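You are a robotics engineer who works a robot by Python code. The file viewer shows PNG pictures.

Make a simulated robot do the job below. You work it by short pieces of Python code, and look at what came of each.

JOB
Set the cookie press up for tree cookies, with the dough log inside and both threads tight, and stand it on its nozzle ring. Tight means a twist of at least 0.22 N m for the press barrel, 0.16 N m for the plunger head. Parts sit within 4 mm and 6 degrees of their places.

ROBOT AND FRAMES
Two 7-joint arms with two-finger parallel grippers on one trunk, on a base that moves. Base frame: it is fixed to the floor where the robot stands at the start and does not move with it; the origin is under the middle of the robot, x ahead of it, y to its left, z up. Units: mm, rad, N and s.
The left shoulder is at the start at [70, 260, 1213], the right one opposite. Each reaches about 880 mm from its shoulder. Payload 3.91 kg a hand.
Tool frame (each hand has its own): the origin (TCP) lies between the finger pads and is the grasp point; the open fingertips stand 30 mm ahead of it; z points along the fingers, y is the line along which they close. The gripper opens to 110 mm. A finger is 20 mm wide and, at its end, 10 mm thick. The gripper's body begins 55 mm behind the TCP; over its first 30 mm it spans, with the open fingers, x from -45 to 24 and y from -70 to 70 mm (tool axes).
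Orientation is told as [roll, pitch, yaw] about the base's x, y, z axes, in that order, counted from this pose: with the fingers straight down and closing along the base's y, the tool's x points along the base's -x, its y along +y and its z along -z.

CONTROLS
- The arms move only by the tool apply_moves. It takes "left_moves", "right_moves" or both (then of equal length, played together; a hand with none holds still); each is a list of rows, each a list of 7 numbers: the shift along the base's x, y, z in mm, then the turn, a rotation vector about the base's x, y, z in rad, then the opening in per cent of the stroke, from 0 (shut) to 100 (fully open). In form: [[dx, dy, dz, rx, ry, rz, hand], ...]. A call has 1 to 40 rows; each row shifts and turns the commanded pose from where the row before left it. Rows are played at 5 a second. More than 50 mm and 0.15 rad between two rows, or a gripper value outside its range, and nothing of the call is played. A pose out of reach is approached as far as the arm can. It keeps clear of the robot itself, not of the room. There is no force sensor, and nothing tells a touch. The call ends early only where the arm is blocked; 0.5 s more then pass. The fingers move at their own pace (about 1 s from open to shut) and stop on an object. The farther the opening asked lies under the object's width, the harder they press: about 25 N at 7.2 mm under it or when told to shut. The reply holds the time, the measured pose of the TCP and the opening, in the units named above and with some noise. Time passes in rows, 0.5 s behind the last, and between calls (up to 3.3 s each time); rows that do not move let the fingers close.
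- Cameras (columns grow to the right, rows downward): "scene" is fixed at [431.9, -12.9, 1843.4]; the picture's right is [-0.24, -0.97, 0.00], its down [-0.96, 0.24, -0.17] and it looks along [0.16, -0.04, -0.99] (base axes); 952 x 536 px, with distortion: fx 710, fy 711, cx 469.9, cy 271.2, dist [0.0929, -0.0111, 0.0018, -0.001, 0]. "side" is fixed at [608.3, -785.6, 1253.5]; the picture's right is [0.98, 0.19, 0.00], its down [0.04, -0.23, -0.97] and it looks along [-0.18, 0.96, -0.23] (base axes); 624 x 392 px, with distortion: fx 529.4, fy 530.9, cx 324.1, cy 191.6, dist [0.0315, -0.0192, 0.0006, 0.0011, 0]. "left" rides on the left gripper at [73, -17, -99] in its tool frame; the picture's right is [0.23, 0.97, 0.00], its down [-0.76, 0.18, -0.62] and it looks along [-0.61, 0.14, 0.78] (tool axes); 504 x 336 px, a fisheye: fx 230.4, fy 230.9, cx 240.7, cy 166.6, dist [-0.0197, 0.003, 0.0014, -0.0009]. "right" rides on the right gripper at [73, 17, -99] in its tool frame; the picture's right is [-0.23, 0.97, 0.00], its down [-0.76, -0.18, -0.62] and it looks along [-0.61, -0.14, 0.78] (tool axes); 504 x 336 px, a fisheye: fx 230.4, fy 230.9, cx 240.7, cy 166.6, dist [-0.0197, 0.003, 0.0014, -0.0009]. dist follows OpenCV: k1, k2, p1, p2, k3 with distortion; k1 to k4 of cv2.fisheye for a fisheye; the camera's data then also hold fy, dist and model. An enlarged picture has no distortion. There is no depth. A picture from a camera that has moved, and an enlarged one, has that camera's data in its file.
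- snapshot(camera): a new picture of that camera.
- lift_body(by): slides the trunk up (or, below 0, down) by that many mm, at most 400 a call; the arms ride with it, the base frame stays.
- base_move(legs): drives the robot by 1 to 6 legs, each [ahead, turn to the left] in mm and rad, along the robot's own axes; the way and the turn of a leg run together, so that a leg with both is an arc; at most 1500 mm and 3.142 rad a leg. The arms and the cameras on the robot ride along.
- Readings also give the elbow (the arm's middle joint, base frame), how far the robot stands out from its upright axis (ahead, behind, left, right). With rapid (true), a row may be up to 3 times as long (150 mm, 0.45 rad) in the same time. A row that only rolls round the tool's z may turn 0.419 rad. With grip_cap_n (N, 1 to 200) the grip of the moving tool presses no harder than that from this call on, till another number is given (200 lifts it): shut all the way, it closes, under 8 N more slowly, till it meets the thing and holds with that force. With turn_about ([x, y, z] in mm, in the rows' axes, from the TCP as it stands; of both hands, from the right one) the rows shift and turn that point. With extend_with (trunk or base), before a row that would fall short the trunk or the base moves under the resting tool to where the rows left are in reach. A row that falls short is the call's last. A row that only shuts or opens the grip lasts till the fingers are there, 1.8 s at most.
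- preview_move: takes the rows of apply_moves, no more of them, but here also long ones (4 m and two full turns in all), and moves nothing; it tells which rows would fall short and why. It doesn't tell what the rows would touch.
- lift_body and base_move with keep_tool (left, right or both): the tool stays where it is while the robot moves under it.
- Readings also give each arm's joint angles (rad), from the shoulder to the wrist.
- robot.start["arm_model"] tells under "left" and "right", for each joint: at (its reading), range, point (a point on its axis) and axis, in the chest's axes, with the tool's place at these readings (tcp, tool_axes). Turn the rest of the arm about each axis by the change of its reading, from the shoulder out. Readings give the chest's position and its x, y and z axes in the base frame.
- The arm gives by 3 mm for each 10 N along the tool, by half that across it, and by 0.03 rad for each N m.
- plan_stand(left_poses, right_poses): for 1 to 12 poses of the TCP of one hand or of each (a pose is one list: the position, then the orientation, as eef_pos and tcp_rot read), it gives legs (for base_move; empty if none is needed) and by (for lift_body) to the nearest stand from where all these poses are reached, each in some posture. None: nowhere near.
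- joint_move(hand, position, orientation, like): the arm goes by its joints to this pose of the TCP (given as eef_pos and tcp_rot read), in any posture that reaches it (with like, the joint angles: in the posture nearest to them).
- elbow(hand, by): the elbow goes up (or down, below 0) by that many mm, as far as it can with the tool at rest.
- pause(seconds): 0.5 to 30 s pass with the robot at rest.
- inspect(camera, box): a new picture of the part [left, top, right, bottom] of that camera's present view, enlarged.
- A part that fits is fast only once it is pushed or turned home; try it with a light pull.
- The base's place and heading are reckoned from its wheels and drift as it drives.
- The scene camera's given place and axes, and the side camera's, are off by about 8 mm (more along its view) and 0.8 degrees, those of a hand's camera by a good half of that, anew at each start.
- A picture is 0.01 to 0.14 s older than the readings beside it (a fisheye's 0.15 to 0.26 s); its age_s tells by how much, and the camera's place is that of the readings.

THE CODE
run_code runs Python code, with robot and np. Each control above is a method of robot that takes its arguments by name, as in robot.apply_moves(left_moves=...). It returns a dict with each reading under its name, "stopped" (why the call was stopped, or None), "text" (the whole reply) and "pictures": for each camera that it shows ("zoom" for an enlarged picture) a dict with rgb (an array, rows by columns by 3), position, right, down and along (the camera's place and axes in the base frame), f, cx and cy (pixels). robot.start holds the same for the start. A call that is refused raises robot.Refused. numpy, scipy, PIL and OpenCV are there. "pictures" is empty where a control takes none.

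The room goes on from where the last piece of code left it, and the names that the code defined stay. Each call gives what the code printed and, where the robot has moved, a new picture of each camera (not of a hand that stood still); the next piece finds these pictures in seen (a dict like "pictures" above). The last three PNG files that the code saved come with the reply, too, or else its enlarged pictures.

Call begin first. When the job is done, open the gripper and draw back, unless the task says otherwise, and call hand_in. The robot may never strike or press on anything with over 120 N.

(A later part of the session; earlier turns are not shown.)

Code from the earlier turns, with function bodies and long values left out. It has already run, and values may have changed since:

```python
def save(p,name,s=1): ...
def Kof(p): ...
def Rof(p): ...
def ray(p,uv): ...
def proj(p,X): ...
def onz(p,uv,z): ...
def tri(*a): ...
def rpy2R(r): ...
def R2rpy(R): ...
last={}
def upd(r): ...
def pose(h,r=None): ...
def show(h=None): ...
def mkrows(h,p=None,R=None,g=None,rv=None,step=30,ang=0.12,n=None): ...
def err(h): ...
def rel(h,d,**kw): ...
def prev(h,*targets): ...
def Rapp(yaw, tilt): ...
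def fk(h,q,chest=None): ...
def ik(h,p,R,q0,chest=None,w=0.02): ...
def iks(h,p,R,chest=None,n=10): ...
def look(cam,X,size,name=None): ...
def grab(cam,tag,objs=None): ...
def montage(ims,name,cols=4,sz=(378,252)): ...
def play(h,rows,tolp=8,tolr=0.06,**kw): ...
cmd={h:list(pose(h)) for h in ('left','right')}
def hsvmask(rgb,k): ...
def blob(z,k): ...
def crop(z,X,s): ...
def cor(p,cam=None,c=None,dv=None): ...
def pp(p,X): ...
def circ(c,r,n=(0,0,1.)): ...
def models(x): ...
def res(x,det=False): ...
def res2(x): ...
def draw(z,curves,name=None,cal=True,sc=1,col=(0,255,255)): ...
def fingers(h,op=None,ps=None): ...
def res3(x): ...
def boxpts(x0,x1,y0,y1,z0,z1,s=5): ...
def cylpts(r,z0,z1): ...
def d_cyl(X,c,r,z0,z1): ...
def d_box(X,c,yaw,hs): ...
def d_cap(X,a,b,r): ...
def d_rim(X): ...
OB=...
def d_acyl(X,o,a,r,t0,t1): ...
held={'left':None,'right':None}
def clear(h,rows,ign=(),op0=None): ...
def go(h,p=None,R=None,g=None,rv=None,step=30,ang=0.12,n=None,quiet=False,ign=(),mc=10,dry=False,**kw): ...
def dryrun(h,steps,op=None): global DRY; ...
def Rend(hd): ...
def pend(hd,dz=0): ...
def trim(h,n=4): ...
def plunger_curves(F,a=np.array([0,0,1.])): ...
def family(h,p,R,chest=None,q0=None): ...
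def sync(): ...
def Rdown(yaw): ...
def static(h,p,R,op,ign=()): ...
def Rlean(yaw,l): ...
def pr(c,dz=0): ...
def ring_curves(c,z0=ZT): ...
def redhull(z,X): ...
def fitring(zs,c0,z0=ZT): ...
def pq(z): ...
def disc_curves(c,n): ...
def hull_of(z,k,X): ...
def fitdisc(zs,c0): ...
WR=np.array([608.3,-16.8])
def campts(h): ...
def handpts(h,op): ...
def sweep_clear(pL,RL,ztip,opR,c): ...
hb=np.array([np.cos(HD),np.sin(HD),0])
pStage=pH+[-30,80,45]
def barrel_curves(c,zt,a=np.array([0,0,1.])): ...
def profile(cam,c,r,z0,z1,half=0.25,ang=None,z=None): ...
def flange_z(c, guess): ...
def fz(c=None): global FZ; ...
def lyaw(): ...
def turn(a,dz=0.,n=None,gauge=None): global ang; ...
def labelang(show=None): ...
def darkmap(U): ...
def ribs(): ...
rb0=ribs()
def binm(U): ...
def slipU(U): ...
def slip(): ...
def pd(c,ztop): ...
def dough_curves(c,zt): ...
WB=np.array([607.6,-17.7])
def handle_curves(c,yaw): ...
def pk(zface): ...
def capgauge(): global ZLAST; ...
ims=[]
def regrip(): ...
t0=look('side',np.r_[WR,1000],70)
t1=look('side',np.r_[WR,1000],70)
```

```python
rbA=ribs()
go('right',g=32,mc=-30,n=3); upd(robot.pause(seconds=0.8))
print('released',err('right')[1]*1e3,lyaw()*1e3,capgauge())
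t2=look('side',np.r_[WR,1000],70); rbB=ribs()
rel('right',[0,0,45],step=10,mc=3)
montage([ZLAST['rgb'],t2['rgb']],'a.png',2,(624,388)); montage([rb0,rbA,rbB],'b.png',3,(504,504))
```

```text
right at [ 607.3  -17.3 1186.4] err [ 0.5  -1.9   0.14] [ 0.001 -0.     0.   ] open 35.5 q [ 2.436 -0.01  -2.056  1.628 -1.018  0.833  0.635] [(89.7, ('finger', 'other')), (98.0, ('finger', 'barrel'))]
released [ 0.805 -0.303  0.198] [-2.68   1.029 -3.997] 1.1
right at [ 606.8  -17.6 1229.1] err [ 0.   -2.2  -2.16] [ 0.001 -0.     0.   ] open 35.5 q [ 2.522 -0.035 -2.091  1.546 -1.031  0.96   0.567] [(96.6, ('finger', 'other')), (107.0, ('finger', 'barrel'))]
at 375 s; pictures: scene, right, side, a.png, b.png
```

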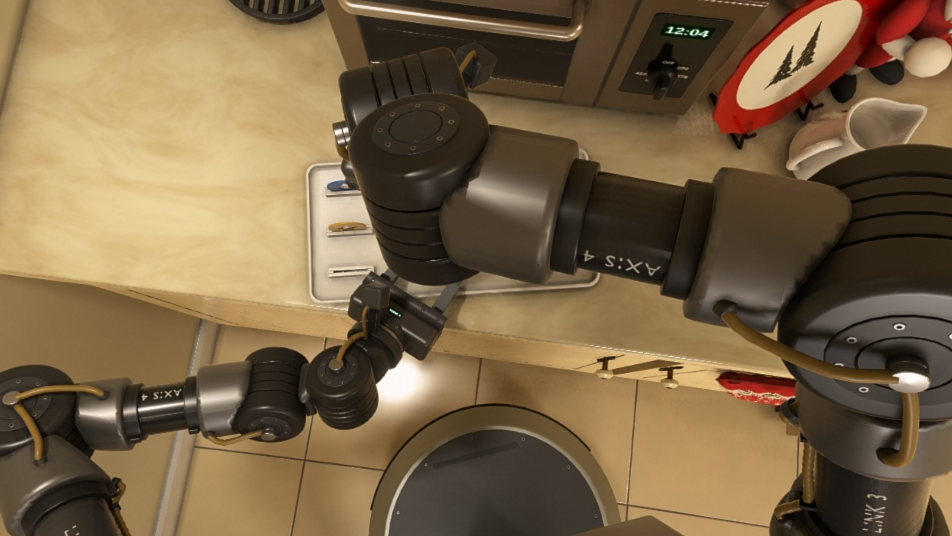

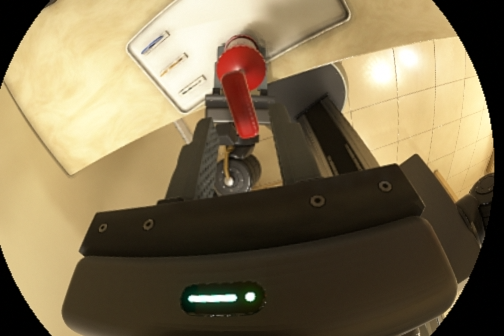

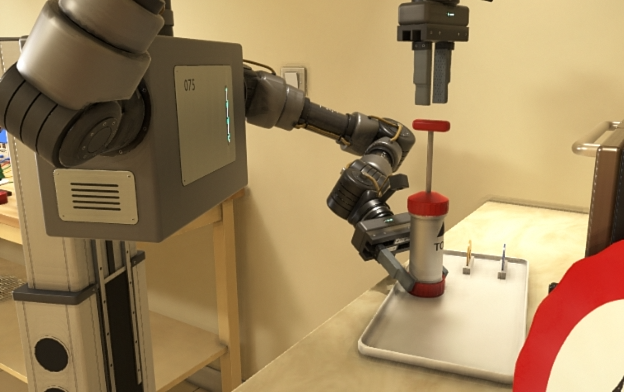

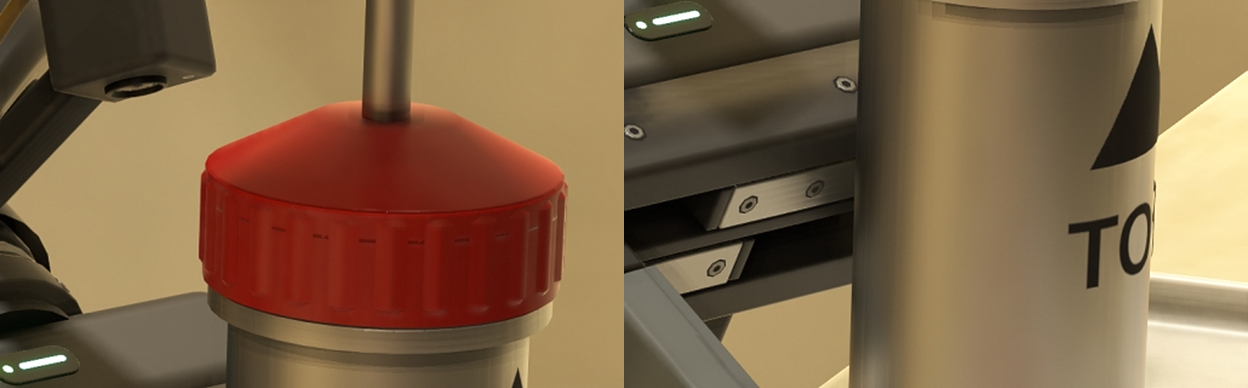

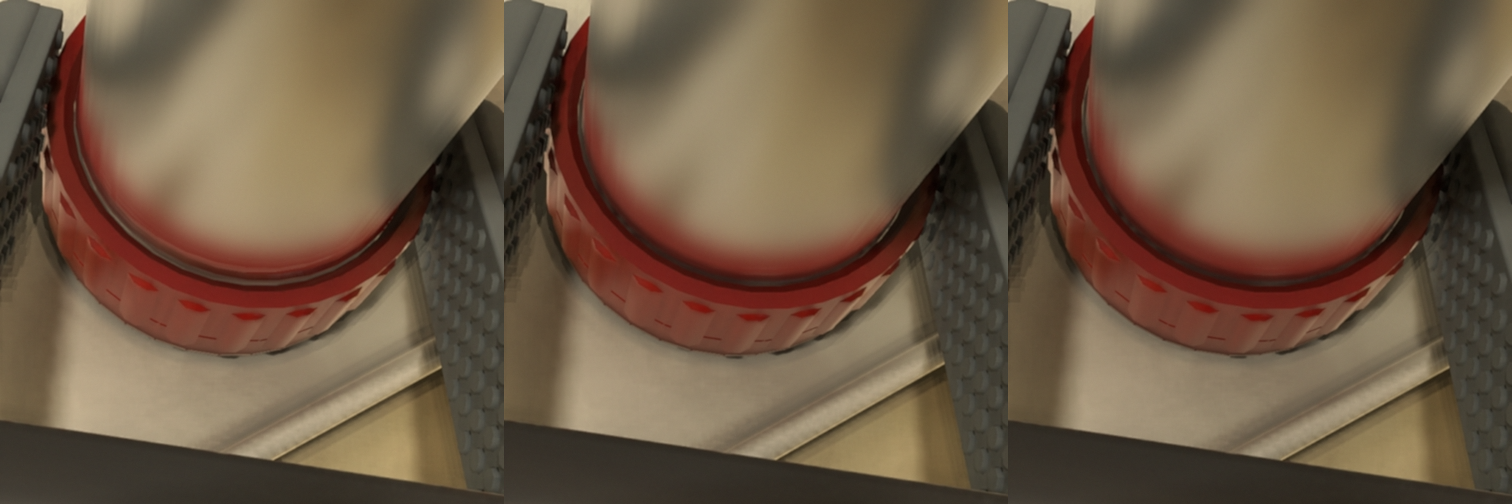

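```python
OB['press']=lambda X:np.minimum(d_cyl(X,WB,30.5,1040,1075),np.minimum(d_cyl(X,WB,5,1075,1165),d_cyl(X,WB,31,1158,1179)))
go('right',[590,-120,1240],step=20)
go('right',rv=[0,0,2.0],ang=0.3)
go('right',[500,-300,1220],g=100)
go('left',g=54,mc=-5,ign=('ring','barrel'),n=2)
go('left',g=66,mc=-5,ign=('ring','barrel'),n=3)
upd(robot.pause(seconds=0.5))
rel('left',-hb*12+[0,0,12],step=6,mc=2,ign=('ring',))
rel('left',-hb*35+[0,25,22],step=10,mc=2,ign=('ring',)) if False else None
dryrun('left',[dict(p=cmd['left'][0]-hb*36+[0,0,15]),dict(p=pStage+[0,15,0],R=Rapp(-1.0,0.55)),dict(p=[590,190,1080],R=Rapp(-1.0,0.95)),dict(p=[570,300,1170],R=Rapp(-0.8,1.3))])
```

```text
right at [ 588.8 -119.2 1239.7] err [-1.2  0.8 -0.3] [ 0.001 -0.     0.002] open 35.5 q [ 2.604  0.206 -2.14   1.78  -1.052  0.915  0.496] [(23.0, ('finger', 'press')), (107.9, ('body', 'press'))]
right at [ 589.8 -120.7 1239.2] err [-0.2 -0.7 -0.8] [-0.002  0.003  0.001] open 35.5 q [ 2.601  0.208 -2.149  1.778 -1.047  0.918 -1.51 ] [(53.1, ('finger', 'press')), (115.9, ('body', 'press'))]
right at [ 502.5 -303.8 1220.6] err [ 2.5 -3.8  0.6] [0.002 0.002 0.007] open 109.8 q [ 2.784  0.712 -2.215  2.206 -1.269  0.827 -1.705] [(78.0, ('finger', 'press')), (114.2, ('finger', 'ovenh'))]
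left at [593.5  -2.7 946.1] err [-0.198 -0.911 -0.969] [-0.003  0.002 -0.002] open 59.9 q [ 1.19   0.532 -1.829  2.257  0.138 -0.997 -1.878] [(5.7, ('finger', 'rim')), (7.0, ('finger', 'tray'))]
left at [593.6  -2.7 945.9] err [-0.098 -0.911 -1.169] [-0.003  0.002 -0.002] open 72.8 q [ 1.19   0.532 -1.829  2.257  0.138 -0.997 -1.876] [(3.9, ('finger', 'rim')), (7.0, ('finger', 'tray'))]
left at [585.9   6.7 958.1] err [ 0.562 -0.119 -0.969] [-0.004  0.001 -0.003] open 72.8 q [ 1.208  0.56  -1.827  2.311  0.12  -1.023 -1.861] [(5.5, ('finger', 'rim')), (7.4, ('finger', 'barrel'))]
dry [(9.0, ('finger', 'barrel')), (11.3, ('finger', 'ring')), (12.8, ('finger', 'rim')), (22.8, ('finger', 'tray'))]
dry [(26.1, ('finger', 'barrel')), (28.6, ('finger', 'greenH')), (31.0, ('finger', 'rim')), (35.3, ('finger', 'ring'))]
dry [(44.5, ('finger', 'greenH')), (47.7, ('finger', 'rim')), (55.2, ('finger', 'tray')), (59.2, ('finger', 'counter'))]
dry [(132.0, ('finger', 'rim')), (140.5, ('finger', 'orange')), (141.5, ('finger', 'counter')), (141.7, ('finger', 'tray'))]
every row is in reach
at 384 s; pictures: scene, right, left, side
```

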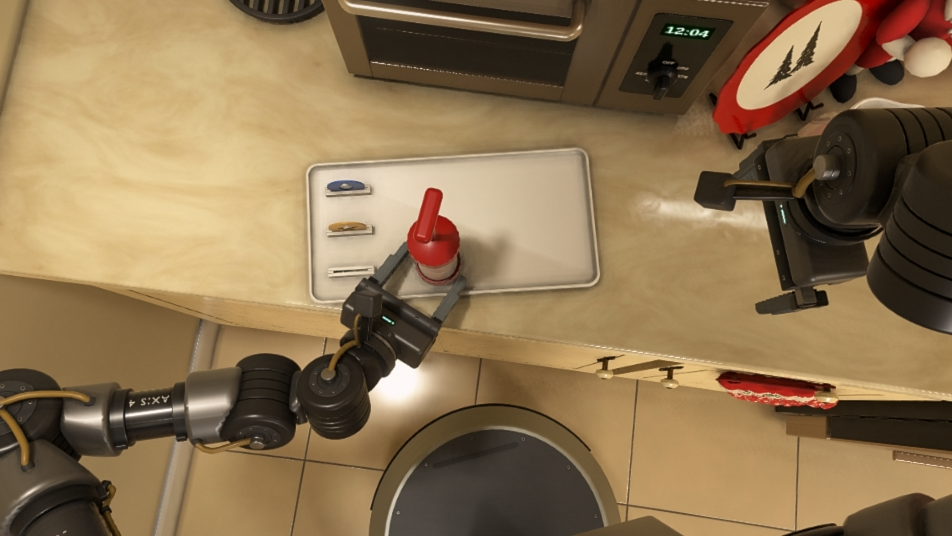

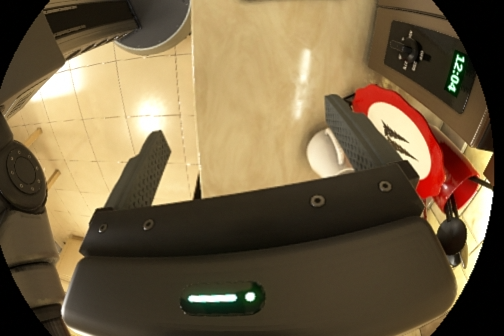

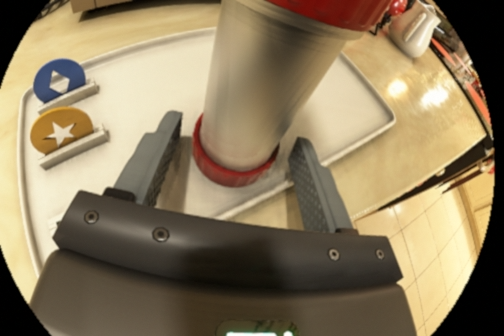

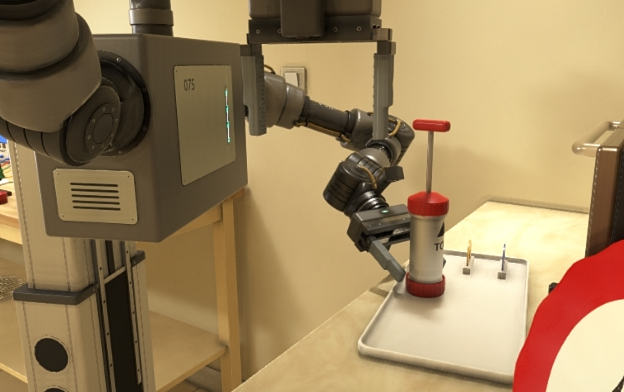

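```python
rel('left',-hb*36+[0,0,15],step=10,mc=5)
go('left',pStage+[0,15,0],Rapp(-1.0,0.55),step=15)
go('left',[590,190,1080],Rapp(-1.0,0.95),step=20)
go('left',[570,300,1170],Rapp(-0.8,1.3),g=100)
a0=look('side',np.r_[WB,1050],330); b0=look('side',np.r_[WR,1020],90); c0=look('scene',np.r_[WB,1120],130)
upd(robot.pause(seconds=15))
b1=look('side',np.r_[WR,1020],90); c1=look('scene',np.r_[WB,1120],130); d1=look('side',np.r_[WR,935],70)
print('gap',capgauge(),'flange',fz(WB),'ring',fitring([d1],WR))
draw(a0,[np.r_[WB+[0.5,0.5],0]+np.outer(np.linspace(918,1180,40),[0,0,1])],'a.png',sc=1.6)
montage([b0['rgb'],b1['rgb'],c0['rgb'],c1['rgb'],d1['rgb'],ZLAST['rgb']],'b.png',2,(624,388))
s_=robot.snapshot(camera='scene')['pictures']['scene']['rgb']
montage([robot.start['pictures']['scene']['rgb'],s_],'c.png',1,(952,536))
```

```text
left at [558.   35.2 974.2] err [-2.256  2.556  0.131] [-0.004 -0.    -0.001] open 72.8 q [ 1.173  0.641 -1.803  2.433  0.145 -1.072 -1.93 ] [(9.0, ('finger', 'barrel')), (11.3, ('finger', 'ring'))]
left at [563.1  93.5 991.2] err [-1.398  1.089 -0.869] [-0.004 -0.007  0.001] open 72.8 q [ 1.559  0.84  -1.991  2.442 -0.161 -0.639 -1.597] [(24.9, ('finger', 'barrel')), (28.4, ('finger', 'greenH'))]
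left at [ 587.8  190.3 1079.9] err [-2.2  0.3 -0.1] [-0.002 -0.001 -0.003] open 72.8 q [ 2.217  0.874 -2.107  2.346 -0.712 -0.002 -1.093] [(44.9, ('finger', 'greenH')), (48.1, ('finger', 'rim'))]
left at [ 567.6  299.5 1172. ] err [-2.4 -0.5  2. ] [-0.007 -0.002  0.002] open 110.0 q [ 2.555  0.89  -2.108  2.19  -1.173  0.504 -1.042] [(132.0, ('finger', 'rim')), (138.5, ('finger', 'press'))]
gap 1.0 flange 1039.8 ring (array([608.627, -16.076]), np.float64(0.27749369897875087))
at 405 s; pictures: scene, left, side, a.png, b.png, c.png
```

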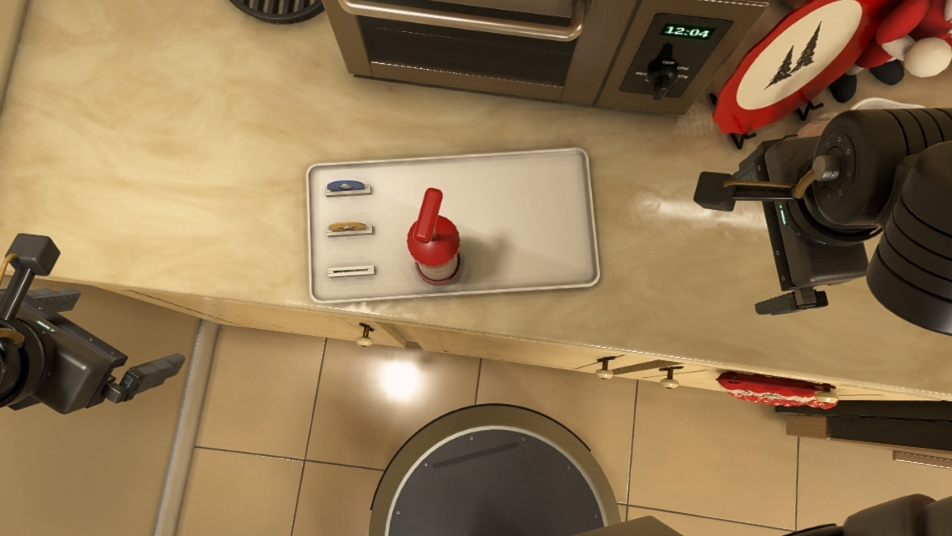

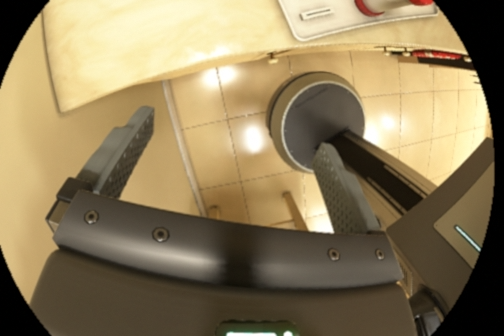

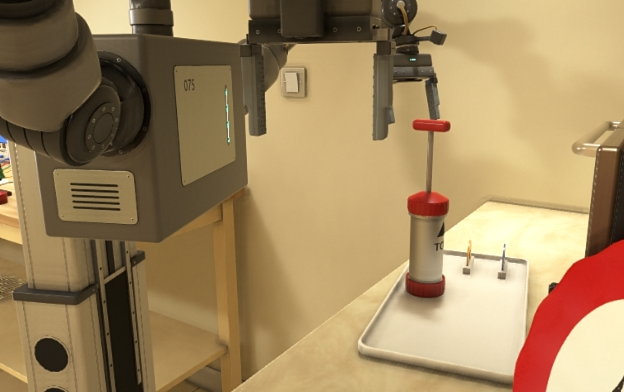

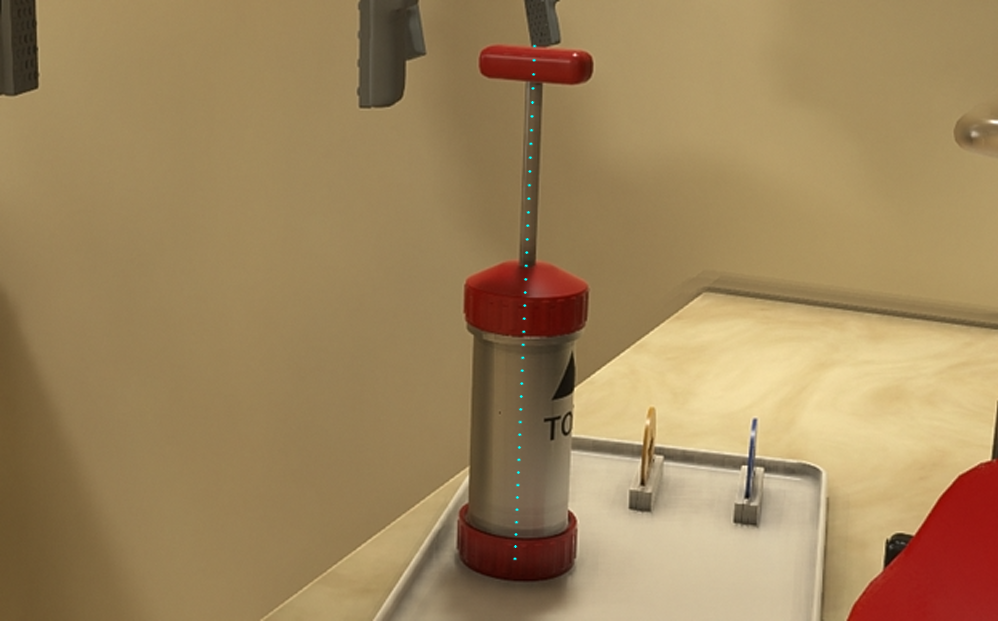

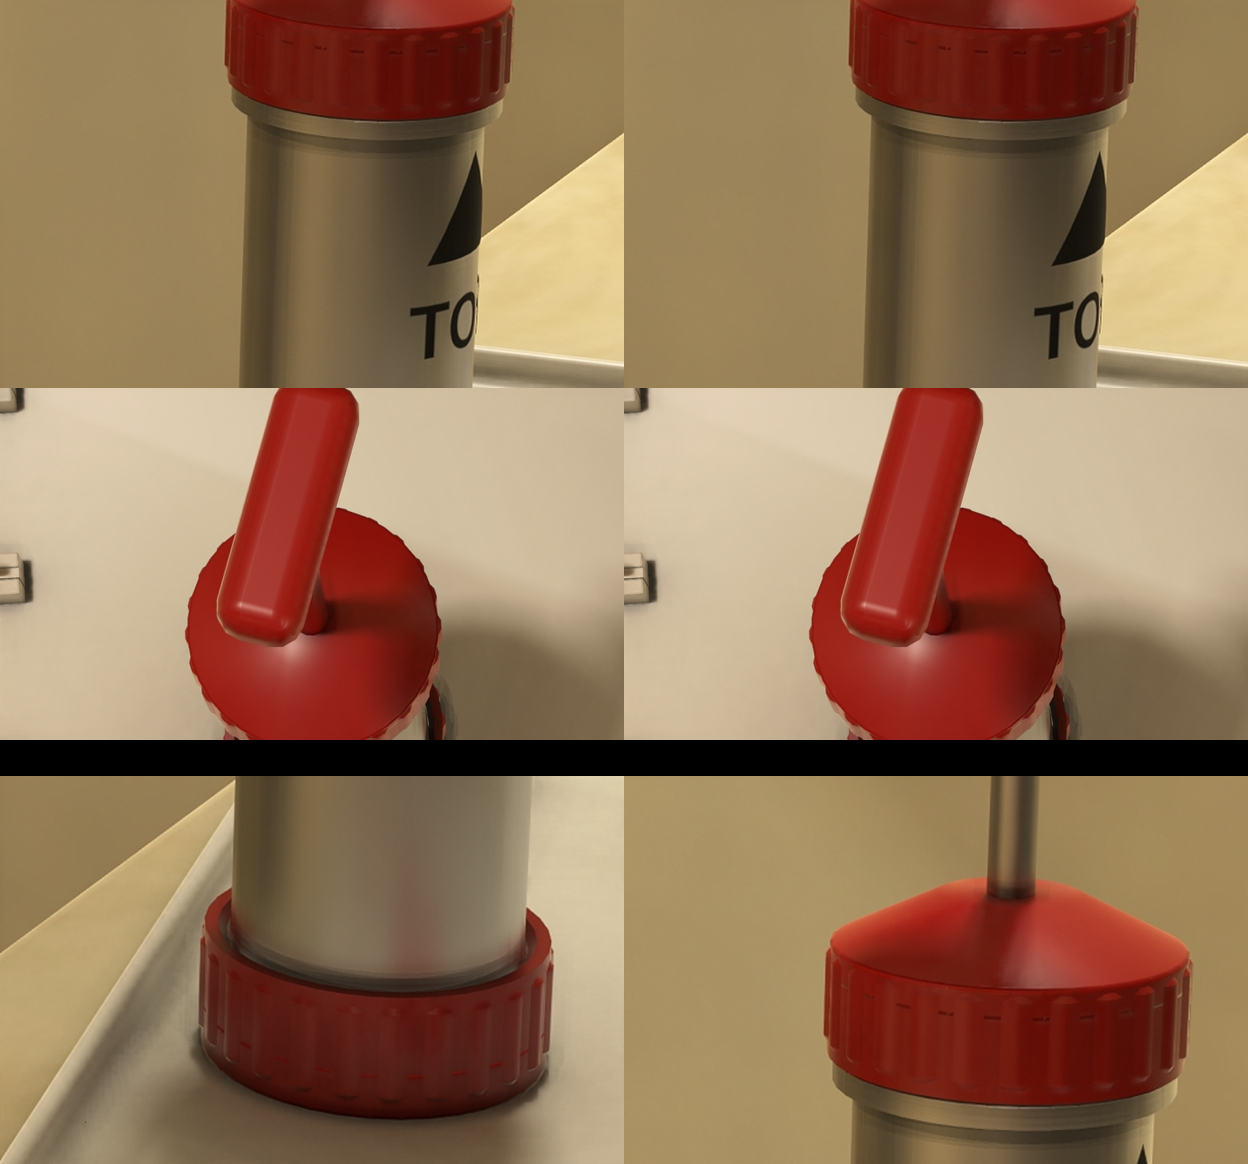

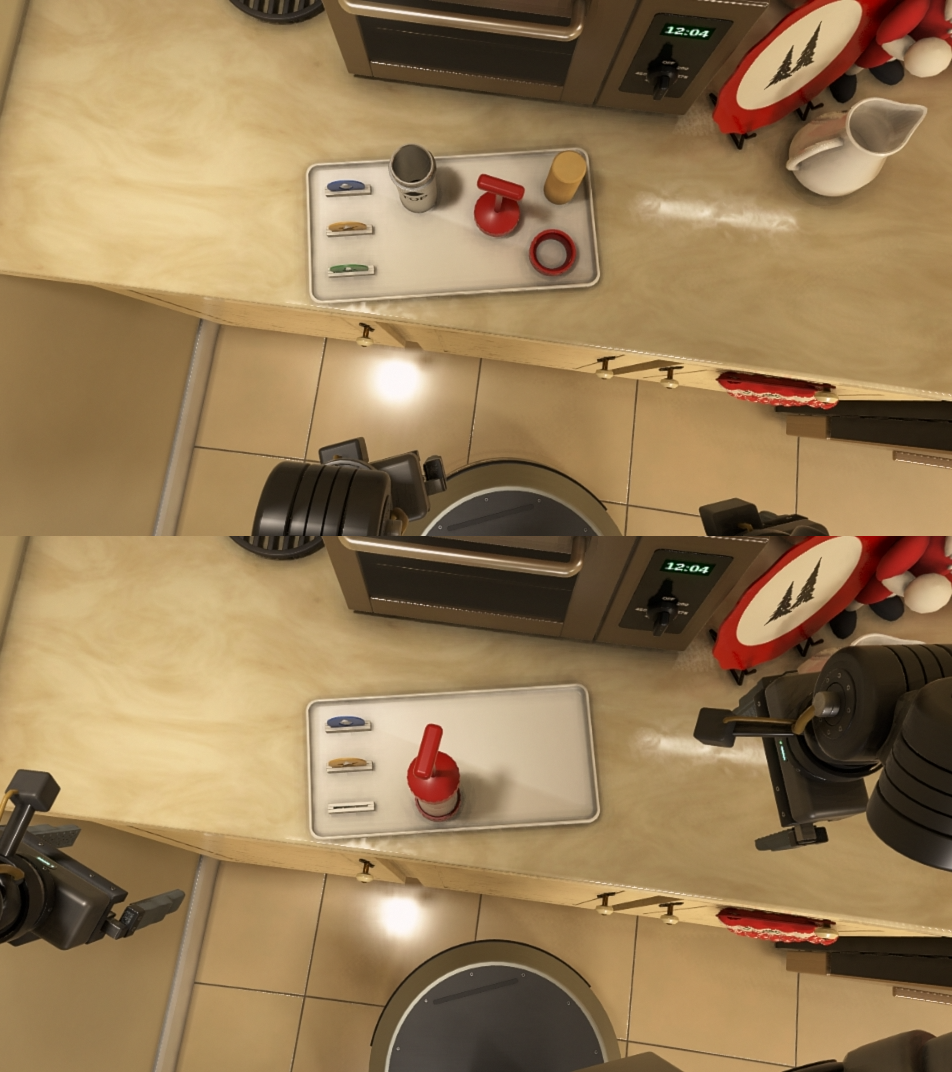

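Request:
hand_in()

```text
Handed in.
```

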